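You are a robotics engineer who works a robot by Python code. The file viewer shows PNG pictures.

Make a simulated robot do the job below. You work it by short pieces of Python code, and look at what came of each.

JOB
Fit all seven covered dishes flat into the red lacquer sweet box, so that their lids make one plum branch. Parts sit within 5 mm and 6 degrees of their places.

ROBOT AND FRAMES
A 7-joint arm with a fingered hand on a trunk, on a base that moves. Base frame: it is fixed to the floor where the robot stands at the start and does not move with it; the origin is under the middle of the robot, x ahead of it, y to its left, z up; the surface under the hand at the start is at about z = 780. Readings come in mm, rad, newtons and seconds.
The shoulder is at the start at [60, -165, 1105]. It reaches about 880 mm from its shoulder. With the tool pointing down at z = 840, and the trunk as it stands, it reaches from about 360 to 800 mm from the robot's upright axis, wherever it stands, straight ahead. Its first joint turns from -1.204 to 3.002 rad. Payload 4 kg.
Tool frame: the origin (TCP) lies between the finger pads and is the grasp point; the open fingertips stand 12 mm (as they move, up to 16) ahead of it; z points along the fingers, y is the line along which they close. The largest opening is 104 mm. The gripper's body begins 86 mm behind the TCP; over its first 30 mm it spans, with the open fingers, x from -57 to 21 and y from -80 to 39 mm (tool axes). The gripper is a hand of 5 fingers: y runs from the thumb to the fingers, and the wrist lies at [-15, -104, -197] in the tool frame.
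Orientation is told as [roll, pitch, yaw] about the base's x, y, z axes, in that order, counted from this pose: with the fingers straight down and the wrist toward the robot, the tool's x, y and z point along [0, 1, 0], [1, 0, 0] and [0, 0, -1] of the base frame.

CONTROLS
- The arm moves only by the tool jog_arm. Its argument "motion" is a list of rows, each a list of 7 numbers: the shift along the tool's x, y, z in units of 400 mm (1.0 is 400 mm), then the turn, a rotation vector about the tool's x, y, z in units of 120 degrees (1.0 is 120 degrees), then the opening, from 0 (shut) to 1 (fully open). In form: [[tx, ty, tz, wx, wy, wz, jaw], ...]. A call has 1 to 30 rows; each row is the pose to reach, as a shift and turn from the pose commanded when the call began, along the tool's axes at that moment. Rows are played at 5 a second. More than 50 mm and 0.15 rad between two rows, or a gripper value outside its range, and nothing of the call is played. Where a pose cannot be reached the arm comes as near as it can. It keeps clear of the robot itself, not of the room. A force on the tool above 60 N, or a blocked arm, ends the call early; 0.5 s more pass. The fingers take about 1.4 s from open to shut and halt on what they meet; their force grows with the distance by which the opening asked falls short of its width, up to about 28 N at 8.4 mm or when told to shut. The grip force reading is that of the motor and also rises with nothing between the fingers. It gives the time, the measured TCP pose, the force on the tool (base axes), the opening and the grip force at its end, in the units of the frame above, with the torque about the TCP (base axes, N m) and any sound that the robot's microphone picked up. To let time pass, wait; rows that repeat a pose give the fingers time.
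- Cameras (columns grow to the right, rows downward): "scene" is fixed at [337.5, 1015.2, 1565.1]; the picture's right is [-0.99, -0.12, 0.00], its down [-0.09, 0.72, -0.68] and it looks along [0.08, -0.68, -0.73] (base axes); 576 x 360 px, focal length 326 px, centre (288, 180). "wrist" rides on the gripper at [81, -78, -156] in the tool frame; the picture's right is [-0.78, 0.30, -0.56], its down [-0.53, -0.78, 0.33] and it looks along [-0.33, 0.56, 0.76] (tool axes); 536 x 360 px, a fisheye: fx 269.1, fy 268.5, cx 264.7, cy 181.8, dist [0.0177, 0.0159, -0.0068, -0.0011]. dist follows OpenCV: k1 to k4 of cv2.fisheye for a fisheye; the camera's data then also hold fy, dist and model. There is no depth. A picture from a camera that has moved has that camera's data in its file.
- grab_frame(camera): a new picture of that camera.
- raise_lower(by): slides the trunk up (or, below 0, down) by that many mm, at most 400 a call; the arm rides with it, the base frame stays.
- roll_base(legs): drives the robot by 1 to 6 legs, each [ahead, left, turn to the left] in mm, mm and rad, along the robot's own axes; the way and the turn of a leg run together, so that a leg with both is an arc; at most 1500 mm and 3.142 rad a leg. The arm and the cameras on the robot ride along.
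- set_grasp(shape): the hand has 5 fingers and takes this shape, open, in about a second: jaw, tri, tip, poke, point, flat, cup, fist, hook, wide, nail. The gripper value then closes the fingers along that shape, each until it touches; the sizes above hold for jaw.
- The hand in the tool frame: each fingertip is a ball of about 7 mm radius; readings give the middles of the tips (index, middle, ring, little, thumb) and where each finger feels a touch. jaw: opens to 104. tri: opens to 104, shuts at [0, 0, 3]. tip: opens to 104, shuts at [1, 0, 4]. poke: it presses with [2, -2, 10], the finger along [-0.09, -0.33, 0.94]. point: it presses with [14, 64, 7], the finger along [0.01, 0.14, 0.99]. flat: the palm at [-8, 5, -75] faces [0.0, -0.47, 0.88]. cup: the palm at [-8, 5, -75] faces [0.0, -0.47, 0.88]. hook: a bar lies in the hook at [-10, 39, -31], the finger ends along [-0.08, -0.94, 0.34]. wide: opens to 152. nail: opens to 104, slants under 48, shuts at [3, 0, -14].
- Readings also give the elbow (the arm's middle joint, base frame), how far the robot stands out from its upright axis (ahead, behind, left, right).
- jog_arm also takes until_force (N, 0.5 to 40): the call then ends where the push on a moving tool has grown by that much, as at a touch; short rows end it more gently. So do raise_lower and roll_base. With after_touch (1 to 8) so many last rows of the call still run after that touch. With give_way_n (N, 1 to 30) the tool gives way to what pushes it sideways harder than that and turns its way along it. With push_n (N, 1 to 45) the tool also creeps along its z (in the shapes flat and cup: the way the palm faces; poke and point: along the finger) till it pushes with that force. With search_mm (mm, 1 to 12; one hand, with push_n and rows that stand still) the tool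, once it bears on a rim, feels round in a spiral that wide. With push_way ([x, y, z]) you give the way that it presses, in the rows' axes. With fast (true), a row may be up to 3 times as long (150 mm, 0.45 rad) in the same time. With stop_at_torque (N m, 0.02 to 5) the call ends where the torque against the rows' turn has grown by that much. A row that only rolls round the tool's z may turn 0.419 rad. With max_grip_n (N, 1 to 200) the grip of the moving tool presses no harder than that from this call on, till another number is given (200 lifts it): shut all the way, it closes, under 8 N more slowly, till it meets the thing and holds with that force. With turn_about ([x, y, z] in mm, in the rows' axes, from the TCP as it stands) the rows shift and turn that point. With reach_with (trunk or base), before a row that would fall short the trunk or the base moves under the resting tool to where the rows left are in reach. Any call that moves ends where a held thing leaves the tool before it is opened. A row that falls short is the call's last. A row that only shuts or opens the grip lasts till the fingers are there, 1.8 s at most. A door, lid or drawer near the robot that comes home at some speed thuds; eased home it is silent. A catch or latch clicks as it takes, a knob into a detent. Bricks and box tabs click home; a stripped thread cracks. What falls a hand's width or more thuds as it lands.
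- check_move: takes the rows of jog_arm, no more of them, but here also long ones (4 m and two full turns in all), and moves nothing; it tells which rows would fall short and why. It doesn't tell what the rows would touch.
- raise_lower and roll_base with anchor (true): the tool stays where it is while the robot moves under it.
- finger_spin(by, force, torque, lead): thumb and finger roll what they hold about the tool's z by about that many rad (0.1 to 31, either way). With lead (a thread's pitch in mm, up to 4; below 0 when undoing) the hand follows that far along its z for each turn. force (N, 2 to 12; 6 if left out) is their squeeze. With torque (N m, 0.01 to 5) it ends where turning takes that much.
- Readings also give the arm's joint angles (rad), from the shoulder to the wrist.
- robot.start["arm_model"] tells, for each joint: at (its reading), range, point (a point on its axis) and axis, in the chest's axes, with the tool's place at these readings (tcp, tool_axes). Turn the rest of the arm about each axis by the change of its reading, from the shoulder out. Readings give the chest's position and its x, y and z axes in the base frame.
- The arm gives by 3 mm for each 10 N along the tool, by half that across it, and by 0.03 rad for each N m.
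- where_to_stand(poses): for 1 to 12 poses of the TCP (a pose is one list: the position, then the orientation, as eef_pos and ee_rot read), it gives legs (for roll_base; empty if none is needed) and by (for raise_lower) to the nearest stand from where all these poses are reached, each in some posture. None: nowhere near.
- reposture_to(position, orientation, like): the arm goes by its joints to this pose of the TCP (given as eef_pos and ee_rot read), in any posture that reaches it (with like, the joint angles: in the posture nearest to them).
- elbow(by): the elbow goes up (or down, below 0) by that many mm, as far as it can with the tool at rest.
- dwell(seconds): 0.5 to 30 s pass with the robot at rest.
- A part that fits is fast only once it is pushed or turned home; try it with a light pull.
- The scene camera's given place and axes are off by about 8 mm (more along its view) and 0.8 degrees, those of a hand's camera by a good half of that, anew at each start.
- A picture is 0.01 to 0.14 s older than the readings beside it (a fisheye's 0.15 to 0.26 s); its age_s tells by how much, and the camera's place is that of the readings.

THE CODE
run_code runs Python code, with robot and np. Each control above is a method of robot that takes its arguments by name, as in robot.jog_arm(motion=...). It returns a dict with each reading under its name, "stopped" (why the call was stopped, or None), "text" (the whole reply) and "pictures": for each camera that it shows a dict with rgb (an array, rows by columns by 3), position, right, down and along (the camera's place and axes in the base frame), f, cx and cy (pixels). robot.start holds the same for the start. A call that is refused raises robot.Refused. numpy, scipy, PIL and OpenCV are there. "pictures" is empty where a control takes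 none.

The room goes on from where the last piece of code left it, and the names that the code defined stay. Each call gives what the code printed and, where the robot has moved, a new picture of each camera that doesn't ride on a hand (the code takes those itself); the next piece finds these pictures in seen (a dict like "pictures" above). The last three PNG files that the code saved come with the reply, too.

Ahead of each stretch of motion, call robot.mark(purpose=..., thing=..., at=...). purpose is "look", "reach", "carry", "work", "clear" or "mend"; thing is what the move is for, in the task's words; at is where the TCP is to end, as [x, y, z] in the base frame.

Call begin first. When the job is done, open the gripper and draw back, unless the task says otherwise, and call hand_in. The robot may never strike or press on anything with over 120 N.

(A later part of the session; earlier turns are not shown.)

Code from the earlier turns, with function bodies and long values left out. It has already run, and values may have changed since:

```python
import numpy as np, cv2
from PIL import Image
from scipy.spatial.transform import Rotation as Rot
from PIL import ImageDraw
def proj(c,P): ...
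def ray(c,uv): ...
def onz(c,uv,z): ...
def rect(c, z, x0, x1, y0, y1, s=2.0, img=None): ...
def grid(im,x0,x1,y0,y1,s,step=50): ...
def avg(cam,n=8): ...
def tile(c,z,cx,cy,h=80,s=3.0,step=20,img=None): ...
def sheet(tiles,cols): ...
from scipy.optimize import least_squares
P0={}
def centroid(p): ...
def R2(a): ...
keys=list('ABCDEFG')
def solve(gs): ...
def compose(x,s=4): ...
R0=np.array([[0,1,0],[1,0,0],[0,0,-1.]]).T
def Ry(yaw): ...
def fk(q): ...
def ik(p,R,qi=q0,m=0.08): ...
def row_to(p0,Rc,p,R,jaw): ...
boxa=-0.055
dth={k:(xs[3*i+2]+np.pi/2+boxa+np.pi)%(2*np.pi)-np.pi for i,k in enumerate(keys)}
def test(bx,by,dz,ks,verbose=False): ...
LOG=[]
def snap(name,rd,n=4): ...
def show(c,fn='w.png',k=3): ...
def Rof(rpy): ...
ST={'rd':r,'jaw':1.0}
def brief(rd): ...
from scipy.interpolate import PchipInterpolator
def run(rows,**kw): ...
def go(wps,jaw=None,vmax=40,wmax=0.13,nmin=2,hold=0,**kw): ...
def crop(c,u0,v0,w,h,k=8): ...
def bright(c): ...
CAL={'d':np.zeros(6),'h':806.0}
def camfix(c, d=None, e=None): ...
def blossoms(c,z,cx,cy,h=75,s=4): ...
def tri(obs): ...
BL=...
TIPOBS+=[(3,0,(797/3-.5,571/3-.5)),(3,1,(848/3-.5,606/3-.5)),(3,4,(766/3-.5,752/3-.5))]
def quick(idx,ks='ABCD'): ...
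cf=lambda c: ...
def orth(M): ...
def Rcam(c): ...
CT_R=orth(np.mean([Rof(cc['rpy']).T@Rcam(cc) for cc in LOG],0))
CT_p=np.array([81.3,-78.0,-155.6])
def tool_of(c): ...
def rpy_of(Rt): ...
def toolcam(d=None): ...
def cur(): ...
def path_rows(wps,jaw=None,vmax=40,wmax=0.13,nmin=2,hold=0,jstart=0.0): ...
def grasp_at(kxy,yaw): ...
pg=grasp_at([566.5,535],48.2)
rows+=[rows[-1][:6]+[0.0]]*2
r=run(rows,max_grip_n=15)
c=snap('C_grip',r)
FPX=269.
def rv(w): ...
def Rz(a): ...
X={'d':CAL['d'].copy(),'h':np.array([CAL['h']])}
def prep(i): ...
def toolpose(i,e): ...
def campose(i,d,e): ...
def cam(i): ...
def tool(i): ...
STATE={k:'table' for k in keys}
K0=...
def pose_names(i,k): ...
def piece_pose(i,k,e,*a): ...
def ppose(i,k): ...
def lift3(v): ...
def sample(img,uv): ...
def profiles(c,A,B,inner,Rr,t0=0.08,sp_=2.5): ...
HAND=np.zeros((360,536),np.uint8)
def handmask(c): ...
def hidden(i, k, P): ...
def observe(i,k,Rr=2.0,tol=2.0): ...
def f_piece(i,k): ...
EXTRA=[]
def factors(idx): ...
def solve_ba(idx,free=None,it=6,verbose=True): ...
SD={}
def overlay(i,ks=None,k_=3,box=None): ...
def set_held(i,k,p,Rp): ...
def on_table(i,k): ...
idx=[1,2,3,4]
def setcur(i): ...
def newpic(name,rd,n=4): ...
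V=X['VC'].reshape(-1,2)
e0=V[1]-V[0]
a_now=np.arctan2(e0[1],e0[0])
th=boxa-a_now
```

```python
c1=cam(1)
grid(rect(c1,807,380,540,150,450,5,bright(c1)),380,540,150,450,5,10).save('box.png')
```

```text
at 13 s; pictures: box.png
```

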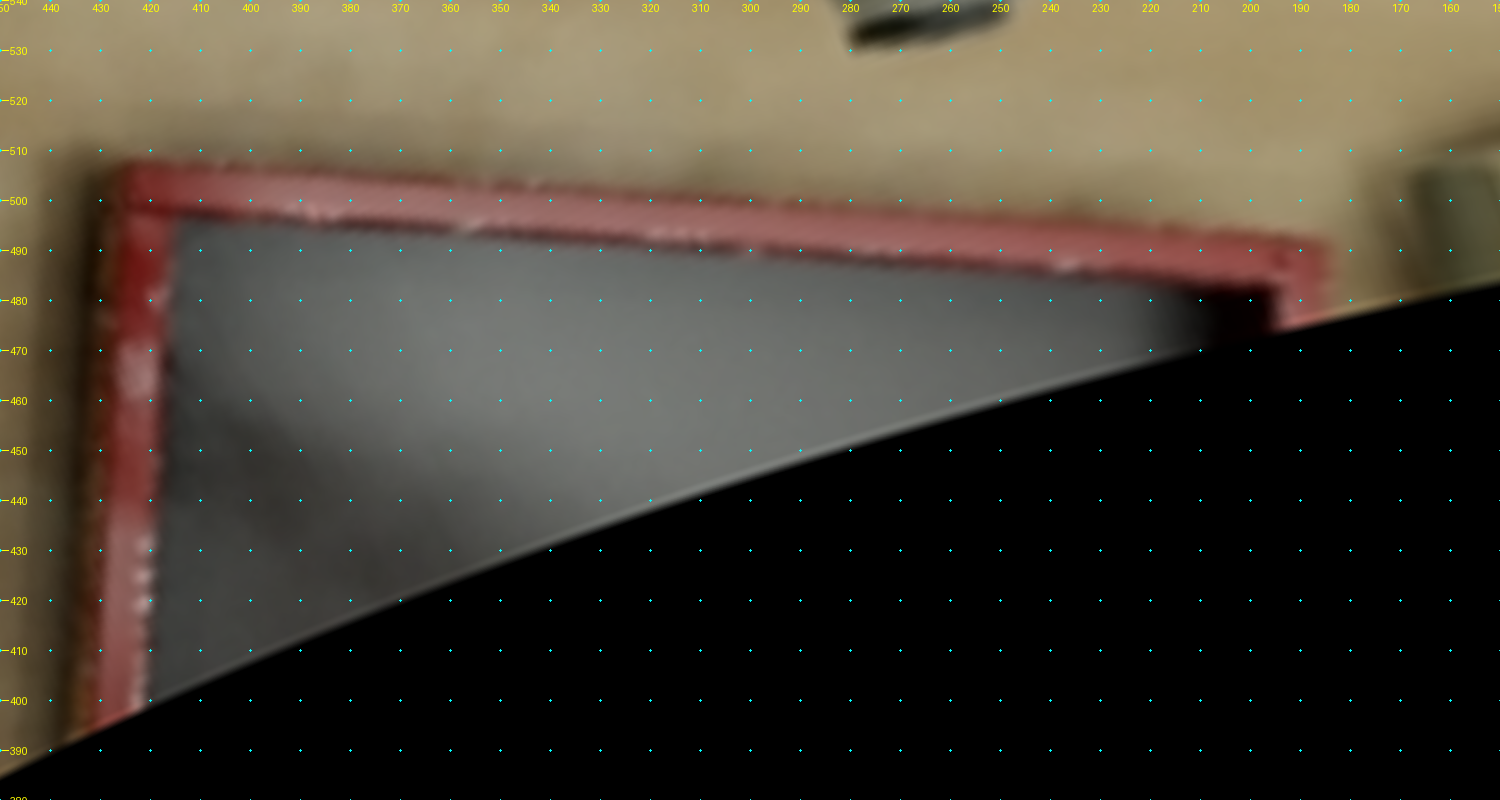

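```python
def tool_for(i,pxy,pz,th,level=True):
    # tool pose that puts the held dish at (pxy,pz), turned by th, level
    g=X[f'g{i}']; Rg=R0.T@(rv([g[3],g[4],0]) if level else np.eye(3))@Rz(g[5]); Rt=Rz(th)@Rg.T
    return np.r_[pxy,pz]-Rt@g[:3],rpy_of(Rt)
boxa=np.radians(-3.6); th=boxa-np.pi/2-a_now
pxy=np.array([496.3,415.5])+R2(boxa)@[-4,-4]-R2(th)@V[0]
pt,rp=tool_for(4,pxy,848,th,False); print(pt,np.degrees(rp))
setcur(4); p0,_=cur()
robot.mark(purpose='carry',thing='covered dish for the far left corner',at=[pt[0],pt[1],829])
y0=np.degrees(ST['pose'][1][2]); y1=np.degrees(rp[2])
r=go([(p0+[0,0,25],y0),(p0+[-12,-16,55],y0-5),((p0+pt)/2*[1,1,0]+[0,0,885],(y0+y1)/2),(pt,y1)],vmax=28,wmax=0.1,hold=1)
i=newpic('C_hover',r)
for Rr in(5,2):
    observe(i,'C',Rr,Rr+1); solve_ba([i],free=[f'g{i}'])
print(X[f'g{i}'].round(3),X['g4'].round(3),SD[f'g{i}'].round(3),tool(i)[0])
overlay(i).save('o1.png')
```

```text
[442.48985898 376.25548732 865.98466097] [0.         0.         6.70819907]
t 16.0 pos [442.1, 376.6, 866.3] rot [0.   0.11 6.76] F [-0.2, 0.2, -1.0] T [-0.05, 0.0, -0.01] w 2.2 g 14.8 stop None
    fingertips: [[7.9, -1.0, 2.5], [-7.1, 11.2, 5.0], [-24.5, -4.3, -65.9], [-37.1, -4.1, -70.3], [1.2, -10.4, 3.2]] | touch: [-, [-7.9, 6.0, 5.2], -, -, [-1.3, -6.4, 2.9]] | joint angles: [0.689, 0.679, -0.984, 2.063, 0.433, -1.438, 0.953] | joints allow a turn about the tool's z of: [1.92, -3.84]
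cost 129.3 it 5
Traceback (most recent call last):
  File "code20", line 15, in <module>
    observe(i,'C',Rr,Rr+1); solve_ba([i],free=[f'g{i}'])
                            ~~~~~~~~^^^^^^^^^^^^^^^^^^^^
  File "code17", line 133, in solve_ba
    if np.abs(dx).max()<0.01 and t>0: break
       ~~~~~~~~~~~~~~^^
ValueError: zero-size array to reduction operation maximum which has no identity
at 16 s; pictures: scene
```

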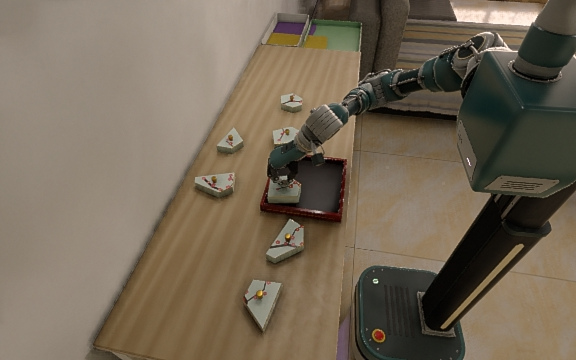

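```python
print(X[f'g{i}']); X[f'g{i}']=X['g4'].copy()
overlay(i).save('o1.png')
sheet([crop(LOG[4],200,170,110,120),crop(LOG[i],200,170,110,120)],2).save('z.png')
```

```text
[ -3.42506598 116.57906605 169.39974898   4.83121626  37.11902956  18.34117876]
at 16 s; pictures: o1.png, z.png
```

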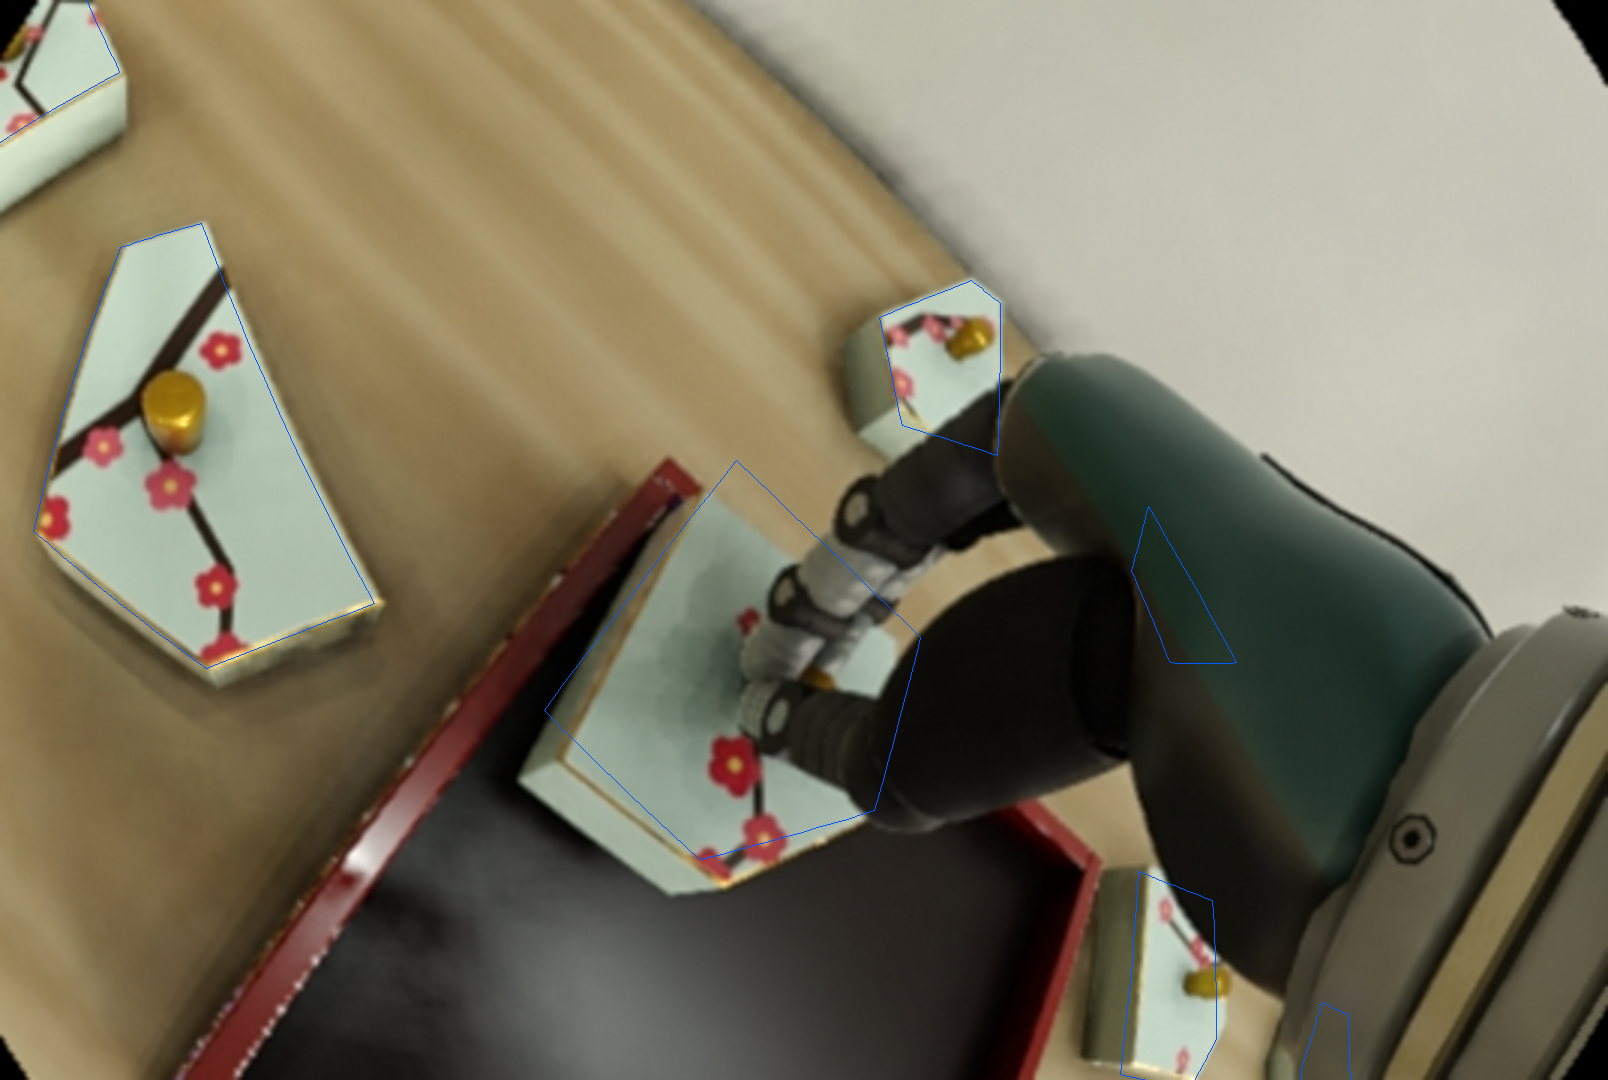

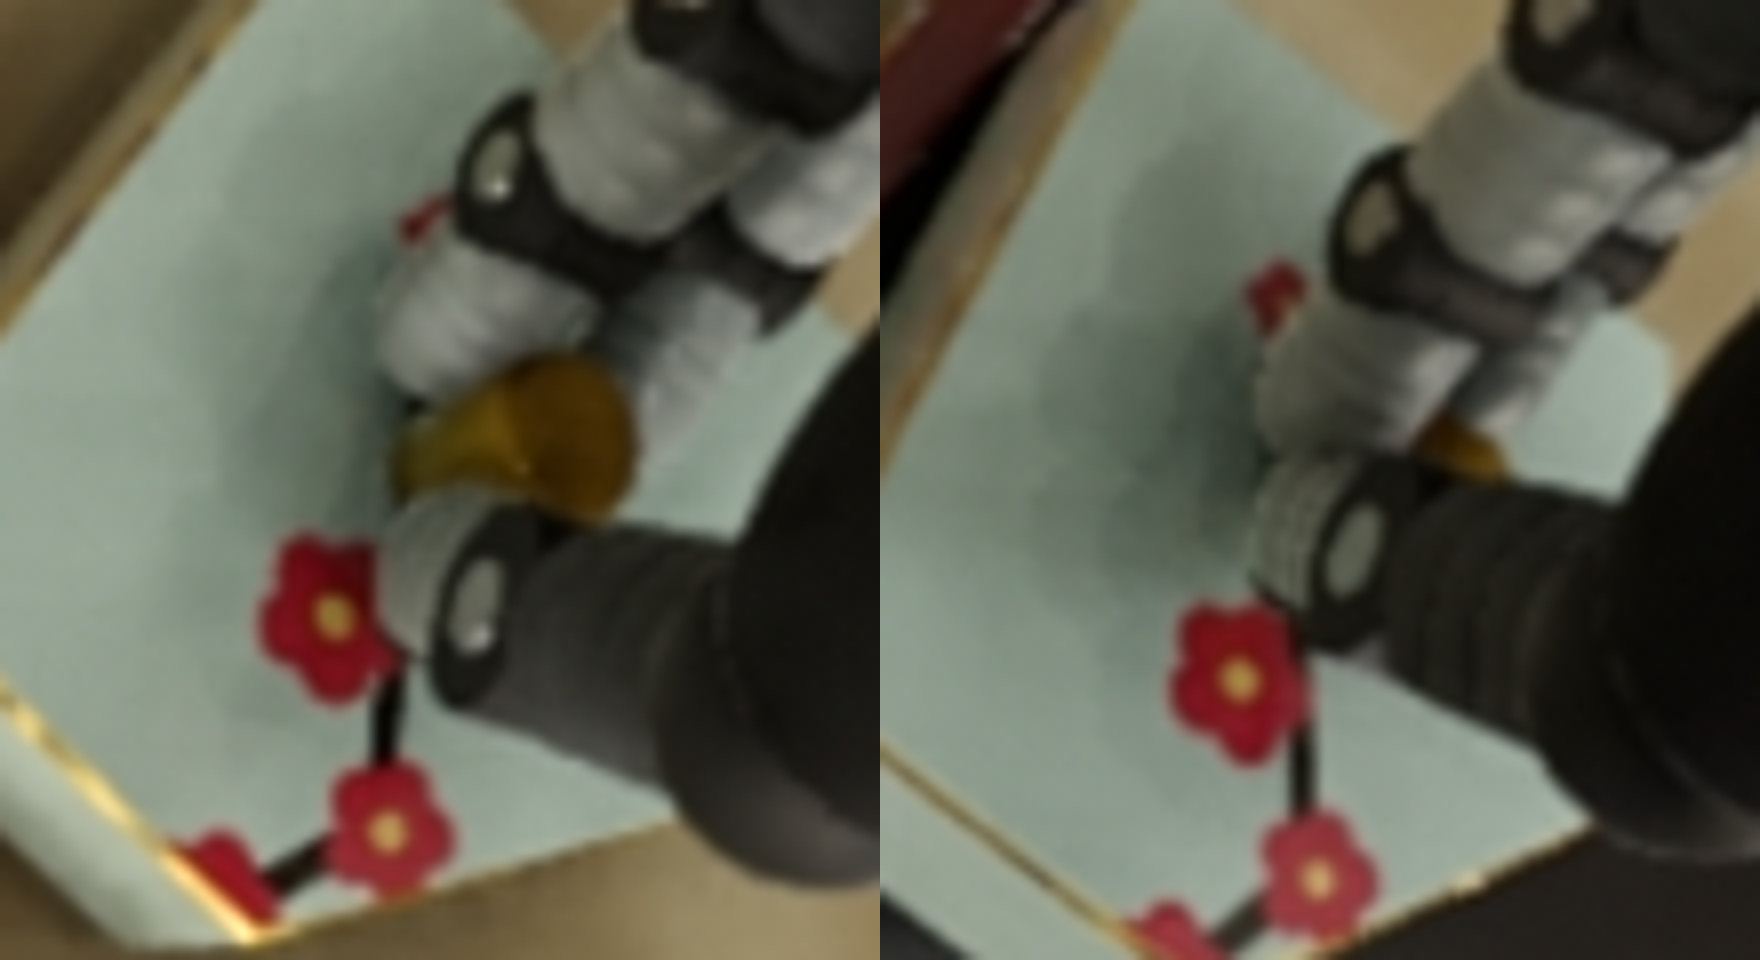

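```python
def init_held(i,k,vs,bs):
    V=lift3(X['V'+k]);Bv=lift3(X['B'+k]); c=cam(i)
    def res(g):
        p,Rp=piece_pose(i,k,X[f'e{i}'],g)
        return np.concatenate([proj(c,Rp@V[j]+p)-(np.array(uv)/3-.5) for j,uv in vs.items()]+[proj(c,Rp@Bv[j]+p)-(np.array(uv)/3-.5) for j,uv in bs.items()])
    o=least_squares(res,X[f'g{i}']); X[f'g{i}']=o.x; print(o.x.round(3),o.fun.round(1))
init_held(i,'C',{0:(708,493),4:(560,760),3:(722,885),1:(895,642)},{1:(735,765),2:(763,839)})
for Rr in(3,2):
    observe(i,'C',Rr,Rr+1); solve_ba([i],free=[f'g{i}'])
print(X[f'g{i}'].round(3),X['g4'].round(3),SD[f'g{i}'].round(3),tool(i)[0])
p,Rp=ppose(i,'C'); print(p,np.degrees(Rot.from_matrix(Rp).as_euler('xyz')),np.degrees(th)); print((lift3(X['VC'])-[0,0,27])@Rp.T+p)
overlay(i).save('o1.png')
```

```text
[-5.68  -3.174 25.731  0.017  0.084 -0.732] [-0.3 -0.4  0.4 -0.1  0.9 -0.7  0.5  0.3 -0.8  0.4 -0.6  0.6]
cost 11.8 it 2
cost 11.7 it 2
[-5.459 -3.319 24.215  0.006  0.096 -0.731] [-0.396 -1.099 17.985  0.    -0.    -0.838] [0.225 0.178 0.384 0.012 0.006 0.003] [442.75438552 377.43591651 865.91804983]
[440.08191653 371.61516983 841.70681414] [ -3.47542785   4.33820291 -35.17394765] -41.32207561291442
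[[483.61121758 412.78247115 810.10235427]
 [487.08600629 338.66156726 810.21599603]
 [434.18910025 326.4060006  815.42660702]
 [394.65510768 360.99227448 819.0547098 ]
 [397.4768537  408.77191119 818.48999184]]
at 16 s; pictures: o1.png
```

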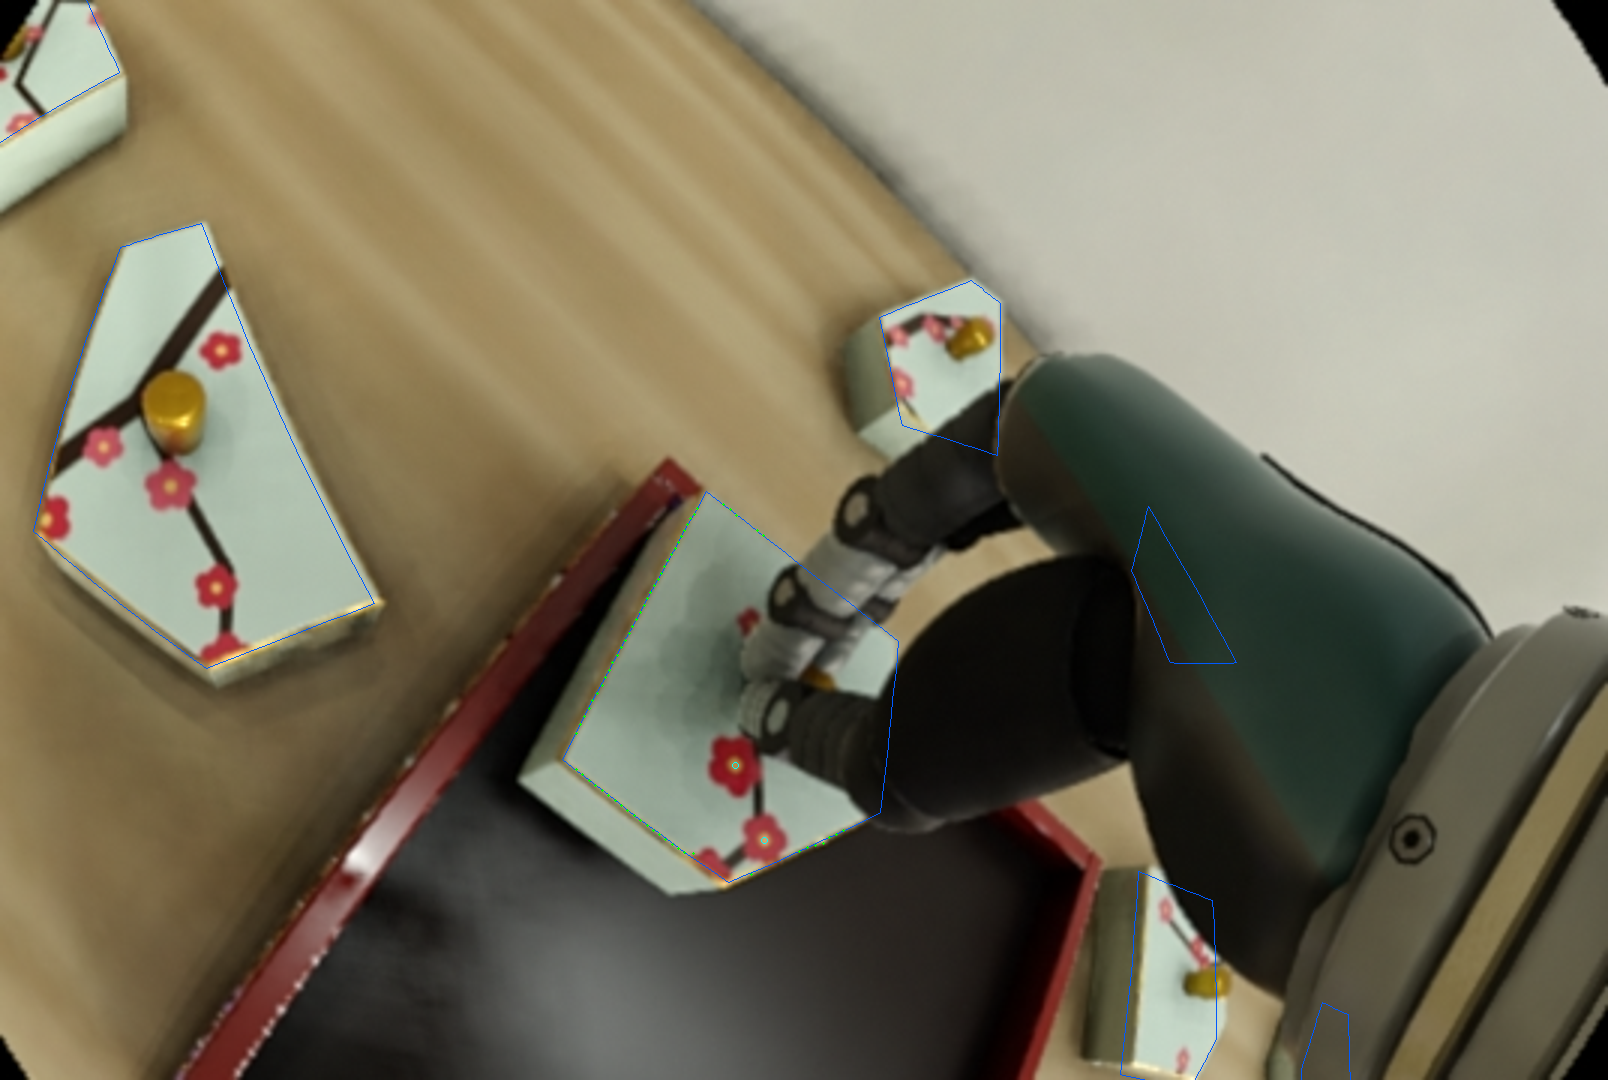

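```python
X['box']=np.r_[np.array([496.3,415.5])+R2(boxa)@[-110.5,-110.5],boxa,110.5,110.5,807,10.0]
SG=np.array([[1,1],[1,-1],[-1,-1],[-1,1.]])
def box_pts(b,outer=False):
    return np.c_[(SG*(b[3:5]+(b[6] if outer else 0)))@R2(b[2]).T+b[:2],np.full(4,b[5])]
def draw_box(d,c,k_):
    for outer in(False,True):
        V=box_pts(X['box'],outer)
        for j in range(4):
            P=V[j]+np.linspace(0,1,30)[:,None]*(V[(j+1)%4]-V[j]); P=P[(P-c['position'])@c['along']>10]
            if len(P)>1: d.line([tuple(u) for u in (proj(c,P)+.5)*k_],fill=(255,255,0))
def observe_box(i,Rr=2.0):
    c=cam(i); m=handmask(c); E=[];UV=[]; ctr=np.r_[X['box'][:2],X['box'][5]]
    for outer in(False,True):
        V=box_pts(X['box'],outer)
        for j in range(4):
            A,B=V[j],V[(j+1)%4]; inn=ctr-(A+B)/2; inn/=np.linalg.norm(inn)
            if outer and (c['position']-A)@inn<15: continue
            o=profiles(c,A,B,inn if outer else -inn,Rr,0.03,4)
            if o is None: continue
            uv,N,s,pr,ok,P=o
            ok&=(P-c['position'])@c['along']>10
            if not ok.any(): continue
            ok&=~hidden(i,'box',P)
            sig=pr[...,0]-pr[...,1]; g=-np.gradient(sig,axis=1)*4; w=np.nonzero(np.abs(s)<=Rr)[0]
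            for n in np.nonzero(ok)[0]:
                if m[int(uv[n,1]),int(uv[n,0])]: continue
                a=w[np.argmax(g[n,w])]
                if a in(w[0],w[-1]) or g[n,a]<4: continue
                ci=pr[n,a-12:a-5].mean(0)
                if ci[0]<1.35*ci[1] or abs(ci[1]-ci[2])>0.25*ci[0]: continue
                ww=np.clip(g[n,a-4:a+5]-0.5*g[n,a],0,None); so=(s[a-4:a+5]*ww).sum()/ww.sum()
                E.append(j+4*outer);UV.append(uv[n]+N[n]*so)
    if len(E)<8: LOG[i]['obs'].pop('box',None); return
    UV=np.array(UV); LOG[i]['obs']['box']=dict(E=np.array(E),UV=UV,ray=ray(c['unit'],UV),bi=[])
def box_name(i): return LOG[i].get('boxn','box')
def f_box(i):
    o=LOG[i]['obs']['box']
    def f(d,e,b):
        cp,Rm=campose(i,d,e); n=[]
        for outer in(False,True):
            W=(box_pts(b,outer)-cp)@Rm; n.append(np.cross(W,np.roll(W,-1,0)))
        n=np.vstack(n); n/=np.linalg.norm(n,axis=1)[:,None]
        return (o['ray']*n[o['E']]).sum(1)*FPX/0.6
    return (f,['d',f'e{i}','box'],True)
EXTRA.append((lambda b:np.array([(b[3]-b[4])/0.3,(b[6]-10)/3]),['box'],False))
# restart D's outline from the scene measure, and add E, F
X['VD']=((P0['D']-centroid(P0['D'])[0])*0.975+[1,-1]).ravel()
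idx=[1,2,3,4,5]
for k in 'AB': observe(5,k,3,3)
solve_ba([5],free=['e5'])
for Rr in(4,2.5,2):
    for j in idx:
        observe_box(j,Rr)
        for k in 'ABCD': observe(j,k,Rr if k=='D' else 2,2)
    solve_ba(idx)
def report(idx=()):
    print('d',X['d'].round(4),SD['d'].round(4),'h',X['h'].round(1),SD['h'].round(1)); print('box',X['box'].round(3),SD['box'].round(3))
    for j in idx: print(j,X[f'e{j}'].round(4),{k:(len(o['E']),len(o['bi'])) for k,o in LOG[j]['obs'].items()},X.get(f'g{j}',np.zeros(0)).round(3))
report(idx)
for k in 'ABCD':
    V=X['V'+k].reshape(-1,2); print(k,centroid(V),np.linalg.norm(np.roll(V,-1,0)-V,axis=1).round(1),SD['V'+k].max().round(2))
overlay(5).save('o1.png'); overlay(1).save('o2.png')
```

```text
cost 46.4 it 3
cost 209.0 it 4
cost 199.9 it 3
cost 203.2 it 3
d [-3.7016  7.8909  7.4466  0.0067  0.01   -0.0054] [0.5445 0.5916 1.3071 0.0022 0.0017 0.0025] h [806.9] [1.5]
box [380.325 311.06   -0.06  110.859 110.859 807.402  10.383] [1.147 0.967 0.003 0.536 0.444 1.612 0.221]
1 [ 0.6049 -0.6475 -0.4233 -0.0006 -0.0006 -0.0015] {'B': (60, 5), 'C': (58, 3), 'D': (34, 7), 'box': (71, 0)} []
2 [ 1.1128 -1.1509 -0.0297 -0.0008 -0.0001  0.0008] {'A': (71, 1), 'B': (94, 5), 'C': (80, 3), 'D': (25, 5)} []
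3 [-0.044   0.3199  0.1199  0.0008 -0.      0.0015] {'A': (83, 2), 'B': (85, 3), 'C': (75, 3), 'D': (22, 1)} []
4 [-0.8435  1.3775  0.2953  0.0002  0.0003  0.0012] {'A': (76, 2), 'B': (87, 2), 'C': (59, 2), 'D': (22, 1)} [-0.436 -1.085 17.751  0.    -0.    -0.839]
5 [-0.8294  0.1004  0.0378  0.      0.0001 -0.0018] {'C': (66, 2), 'A': (15, 0), 'B': (110, 4), 'box': (98, 0), 'D': (26, 3)} [-5.486 -3.281 24.01   0.006  0.097 -0.732]
A (array([-2.30578285,  1.51635887]), np.float64(5768.074988877449)) [ 82.7  52.3  71.5 113.6] 1.14
B (array([ 3.71529968, -5.69656875]), np.float64(6654.816027684244)) [128.1  46.2  56.9  86.2  25.8] 0.86
C (array([3.38712916, 4.36224387]), np.float64(6601.456348870558)) [74.1 54.4 52.6 47.8 86.4] 1.11
D (array([-0.4515817 , -5.01210595]), np.float64(6914.269241533335)) [ 22.4 135.3  68.1  38.8  89.9] 5.6
at 16 s; pictures: o1.png, o2.png
```

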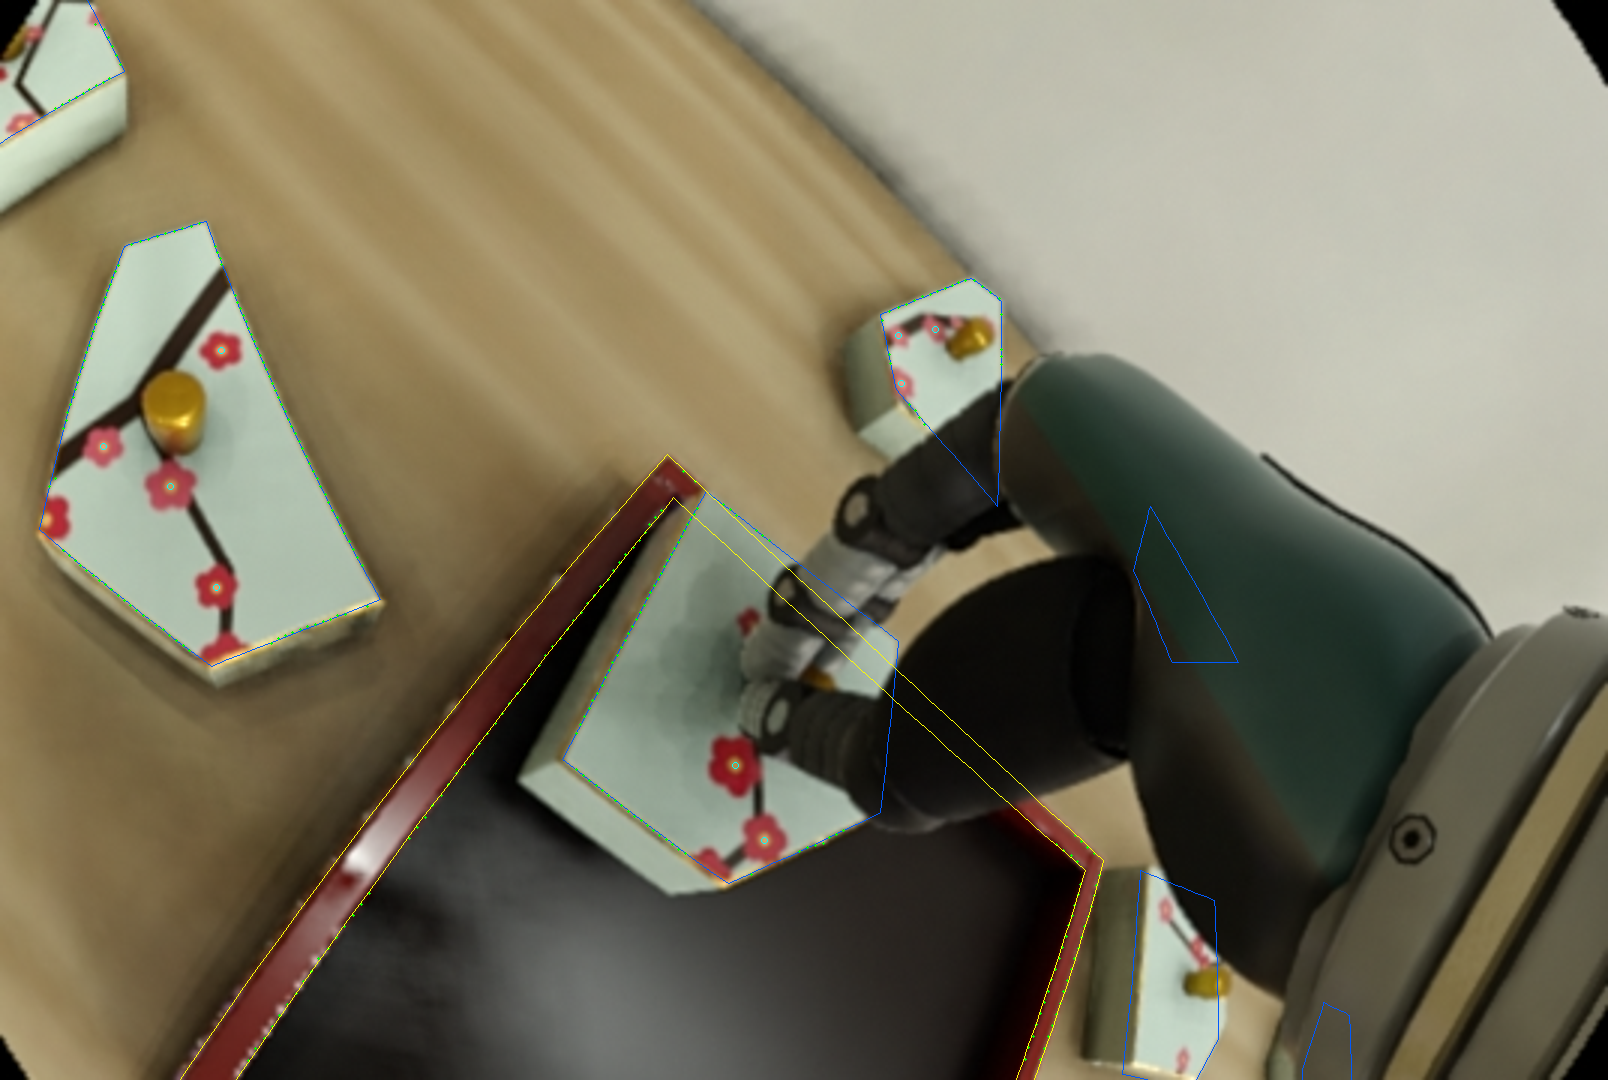

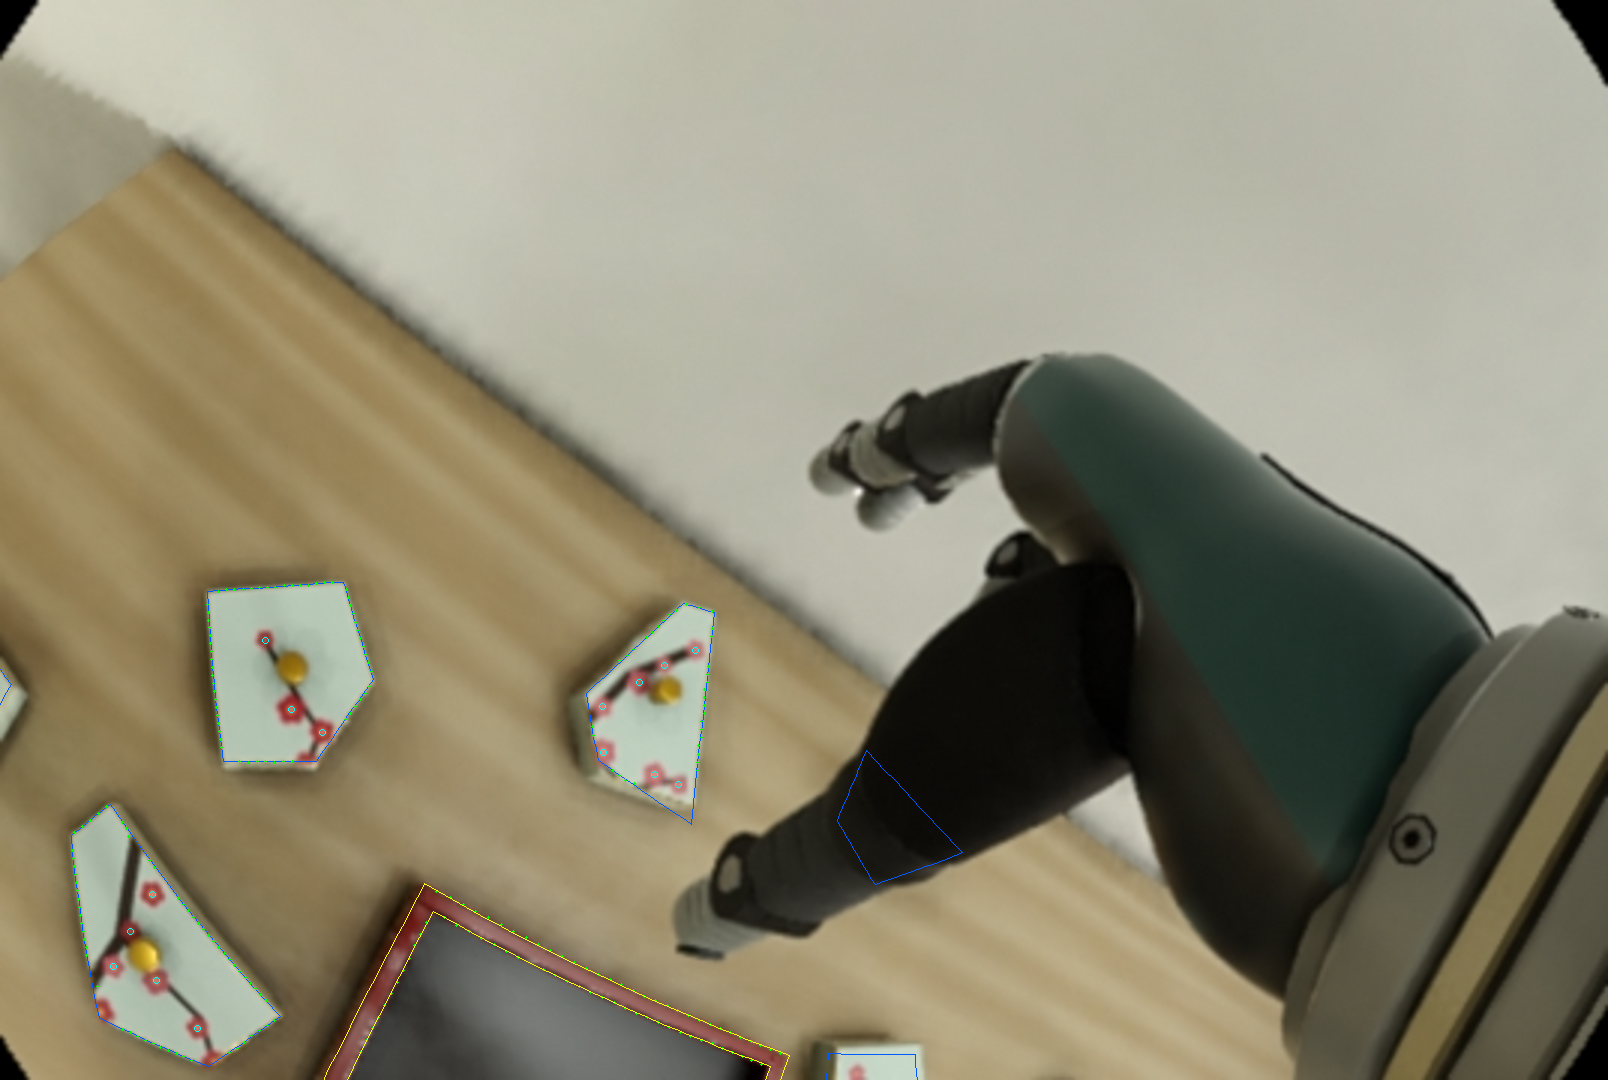

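```python
def Vk(k): return X['V'+k].reshape(-1,2)
def corner_target(k,vi,ci,gap):
    # corner dish: vertex vi into box corner ci, lid edges gap from the walls
    V=Vk(k); b=X['box']; n=len(V); e_out=V[(vi+1)%n]-V[vi]; e_in=V[vi]-V[vi-1]
    C=box_pts(b)[:,:2]; w_out=C[(ci+1)%4]-C[ci]; w_in=C[ci]-C[ci-1]
    an=lambda u,v:np.arctan2(u[0]*v[1]-u[1]*v[0],u@v)
    a1,a2=an(e_out,w_out),an(e_in,w_in); a2=a1+(a2-a1+np.pi)%(2*np.pi)-np.pi; w1,w2=(e_out@e_out),(e_in@e_in); th=(a1*w1+a2*w2)/(w1+w2)
    return C[ci]-R2(b[2])@SG[ci]*gap-R2(th)@V[vi],th
def wallgaps(i,k):
    p,Rp=ppose(i,k); b=X['box']; W=(lift3(Vk(k))@Rp.T+p); L=(W[:,:2]-b[:2])@R2(b[2])
    print(k,'z',p[2].round(1),'rpy',np.degrees(Rot.from_matrix(Rp).as_euler('xyz')).round(2),'gaps to walls x,y:',(b[3:5]-np.abs(L)).round(1).tolist())
pxy,th=corner_target('C',0,0,3.5)
pa,rp=tool_for(5,pxy,841,th); pb,_=tool_for(5,pxy,822,th); print(pa,pb,np.degrees(rp),np.degrees(th))
setcur(5)
r=go([(pa,np.degrees(rp[2]),rp[:2]),(pb,np.degrees(rp[2]),rp[:2])],vmax=6,wmax=0.05,hold=1,until_force=3)
def track(i,k,others=(),Rs=(4,2.5,2)):
    gp=X[f'g{i}'].copy()
    prior=(lambda g:(g-gp)/np.array([3,3,3,.05,.05,.05]),[f'g{i}'],False); EXTRA.append(prior)
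    for Rr in Rs:
        observe(i,k,Rr,Rr+1); observe_box(i,Rr)
        for o_ in others: observe(i,o_,min(Rr,3),3)
        solve_ba([i],free=[f'g{i}',f'e{i}'],verbose=False)
    EXTRA.remove(prior)
    print(i,'e',X[f'e{i}'].round(4),'g',X[f'g{i}'].round(3),SD[f'g{i}'].round(3),{k:(len(o['E']),len(o['bi'])) for k,o in LOG[i]['obs'].items()})
i=newpic('C_in',r); track(i,'C','AB'); wallgaps(i,'C'); overlay(i).save('o1.png')
```

```text
[444.54948687 381.29140373 865.18049924] [444.54948687 381.29140373 846.18049924] [-0.35184801 -5.53295496  0.49821116] -41.43498273441563
t 18.2 pos [445.9, 380.0, 847.5] rot [-0.11 -5.61  0.8 ] F [-0.9, 0.2, -1.8] T [-0.03, 0.04, -0.01] w 0.0 g 14.8 stop None
    fingertips: [[6.8, -2.5, 1.6], [-9.0, 9.6, 5.2], [-24.5, -4.3, -65.9], [-37.1, -4.1, -70.3], [1.2, -10.4, 3.2]] | touch: [-, [-8.5, 3.7, 5.8], -, -, [-0.5, -7.5, 3.4]] | joint angles: [0.613, 0.649, -1.016, 2.061, 0.209, -1.422, 1.084] | joints allow a turn about the tool's z of: [0.873, -4.189]
6 e [-0.888   0.4486 -0.139  -0.0007  0.0004 -0.001 ] g [-7.166 -6.061 22.918 -0.024  0.111 -0.824] [0.209 0.182 0.38  0.013 0.005 0.004] {'C': (62, 2), 'box': (97, 0), 'B': (98, 4)}
C z 822.9 rpy [ -1.46  -0.65 -46.55] gaps to walls x,y: [[1.1, 10.8], [7.7, 84.6], [61.9, 89.4], [96.7, 49.9], [87.1, 3.1]]
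at 18 s; pictures: scene, o1.png
```

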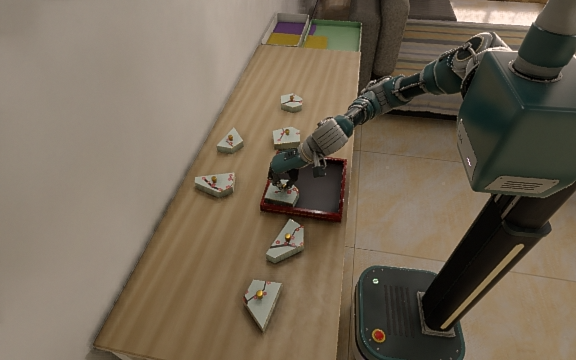

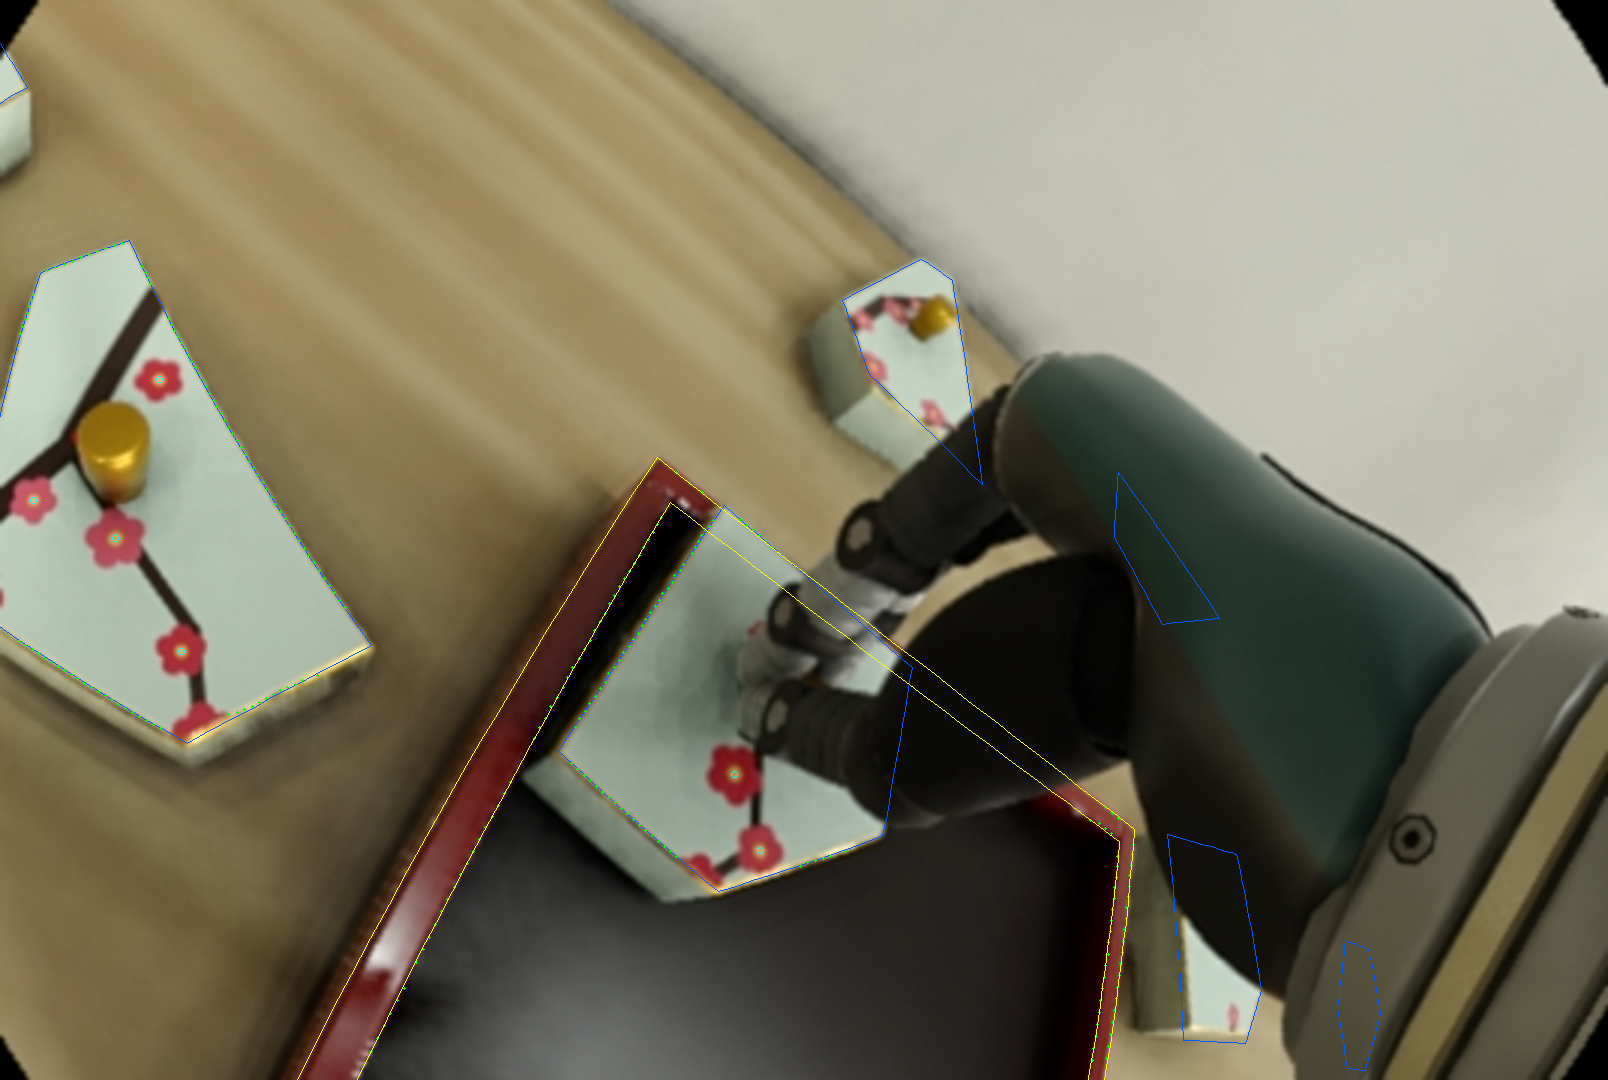

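```python
pxy,th=corner_target('C',0,0,2.2)
pa,rp=tool_for(6,pxy,818,th); pb,_=tool_for(6,pxy,808,th); print(pa,pb,np.degrees(rp))
setcur(6)
r=go([(pa,np.degrees(rp[2]),rp[:2]),(pb,np.degrees(rp[2]),rp[:2])],vmax=4,wmax=0.05,until_force=2.5,max_grip_n=8)
i=newpic('C_down',r); track(i,'C','B',Rs=(6,3,2)); wallgaps(i,'C'); overlay(i).save('o1.png')
```

```text
[447.81040475 383.78604146 841.61565007] [447.81040475 383.78604146 831.61565007] [ 1.39937906 -6.36245516  5.70889962]
t 19.4 pos [446.0, 382.0, 845.1] rot [ 0.69 -6.19  3.67] F [-0.3, -0.3, 0.3] T [0.0, -0.03, -0.01] w 0.0 g 8.2 stop stopped in row 4: the force on the tool changed by as much as was asked; the commanded pose now lies on the row's line, as far along as the tool got
    fingertips: [[7.1, -3.0, 1.8], [-10.1, 1.4, 2.6], [-24.5, -4.3, -65.9], [-37.1, -4.1, -70.3], [-1.2, -8.8, 2.9]] | joint angles: [0.607, 0.67, -1.014, 2.059, 0.23, -1.36, 1.049] | joints allow a turn about the tool's z of: [0.873, -4.014] | stopped in row 4: the force on the tool changed by as much as was asked; the commanded pose now lies on the row's line, as far along as the tool got
7 e [-1.3747  0.2719 -0.6119  0.0003  0.0005 -0.0005] g [-7.166 -6.061 22.918 -0.024  0.111 -0.824] [2.987 2.987 2.987 0.05  0.05  0.05 ] {'box': (83, 0), 'B': (113, 4)}
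C z 821.0 rpy [ -0.71  -0.46 -43.51] gaps to walls x,y: [[2.0, 5.6], [4.7, 79.7], [58.6, 87.4], [95.4, 49.8], [88.3, 2.5]]
at 19 s; pictures: scene, o1.png
```

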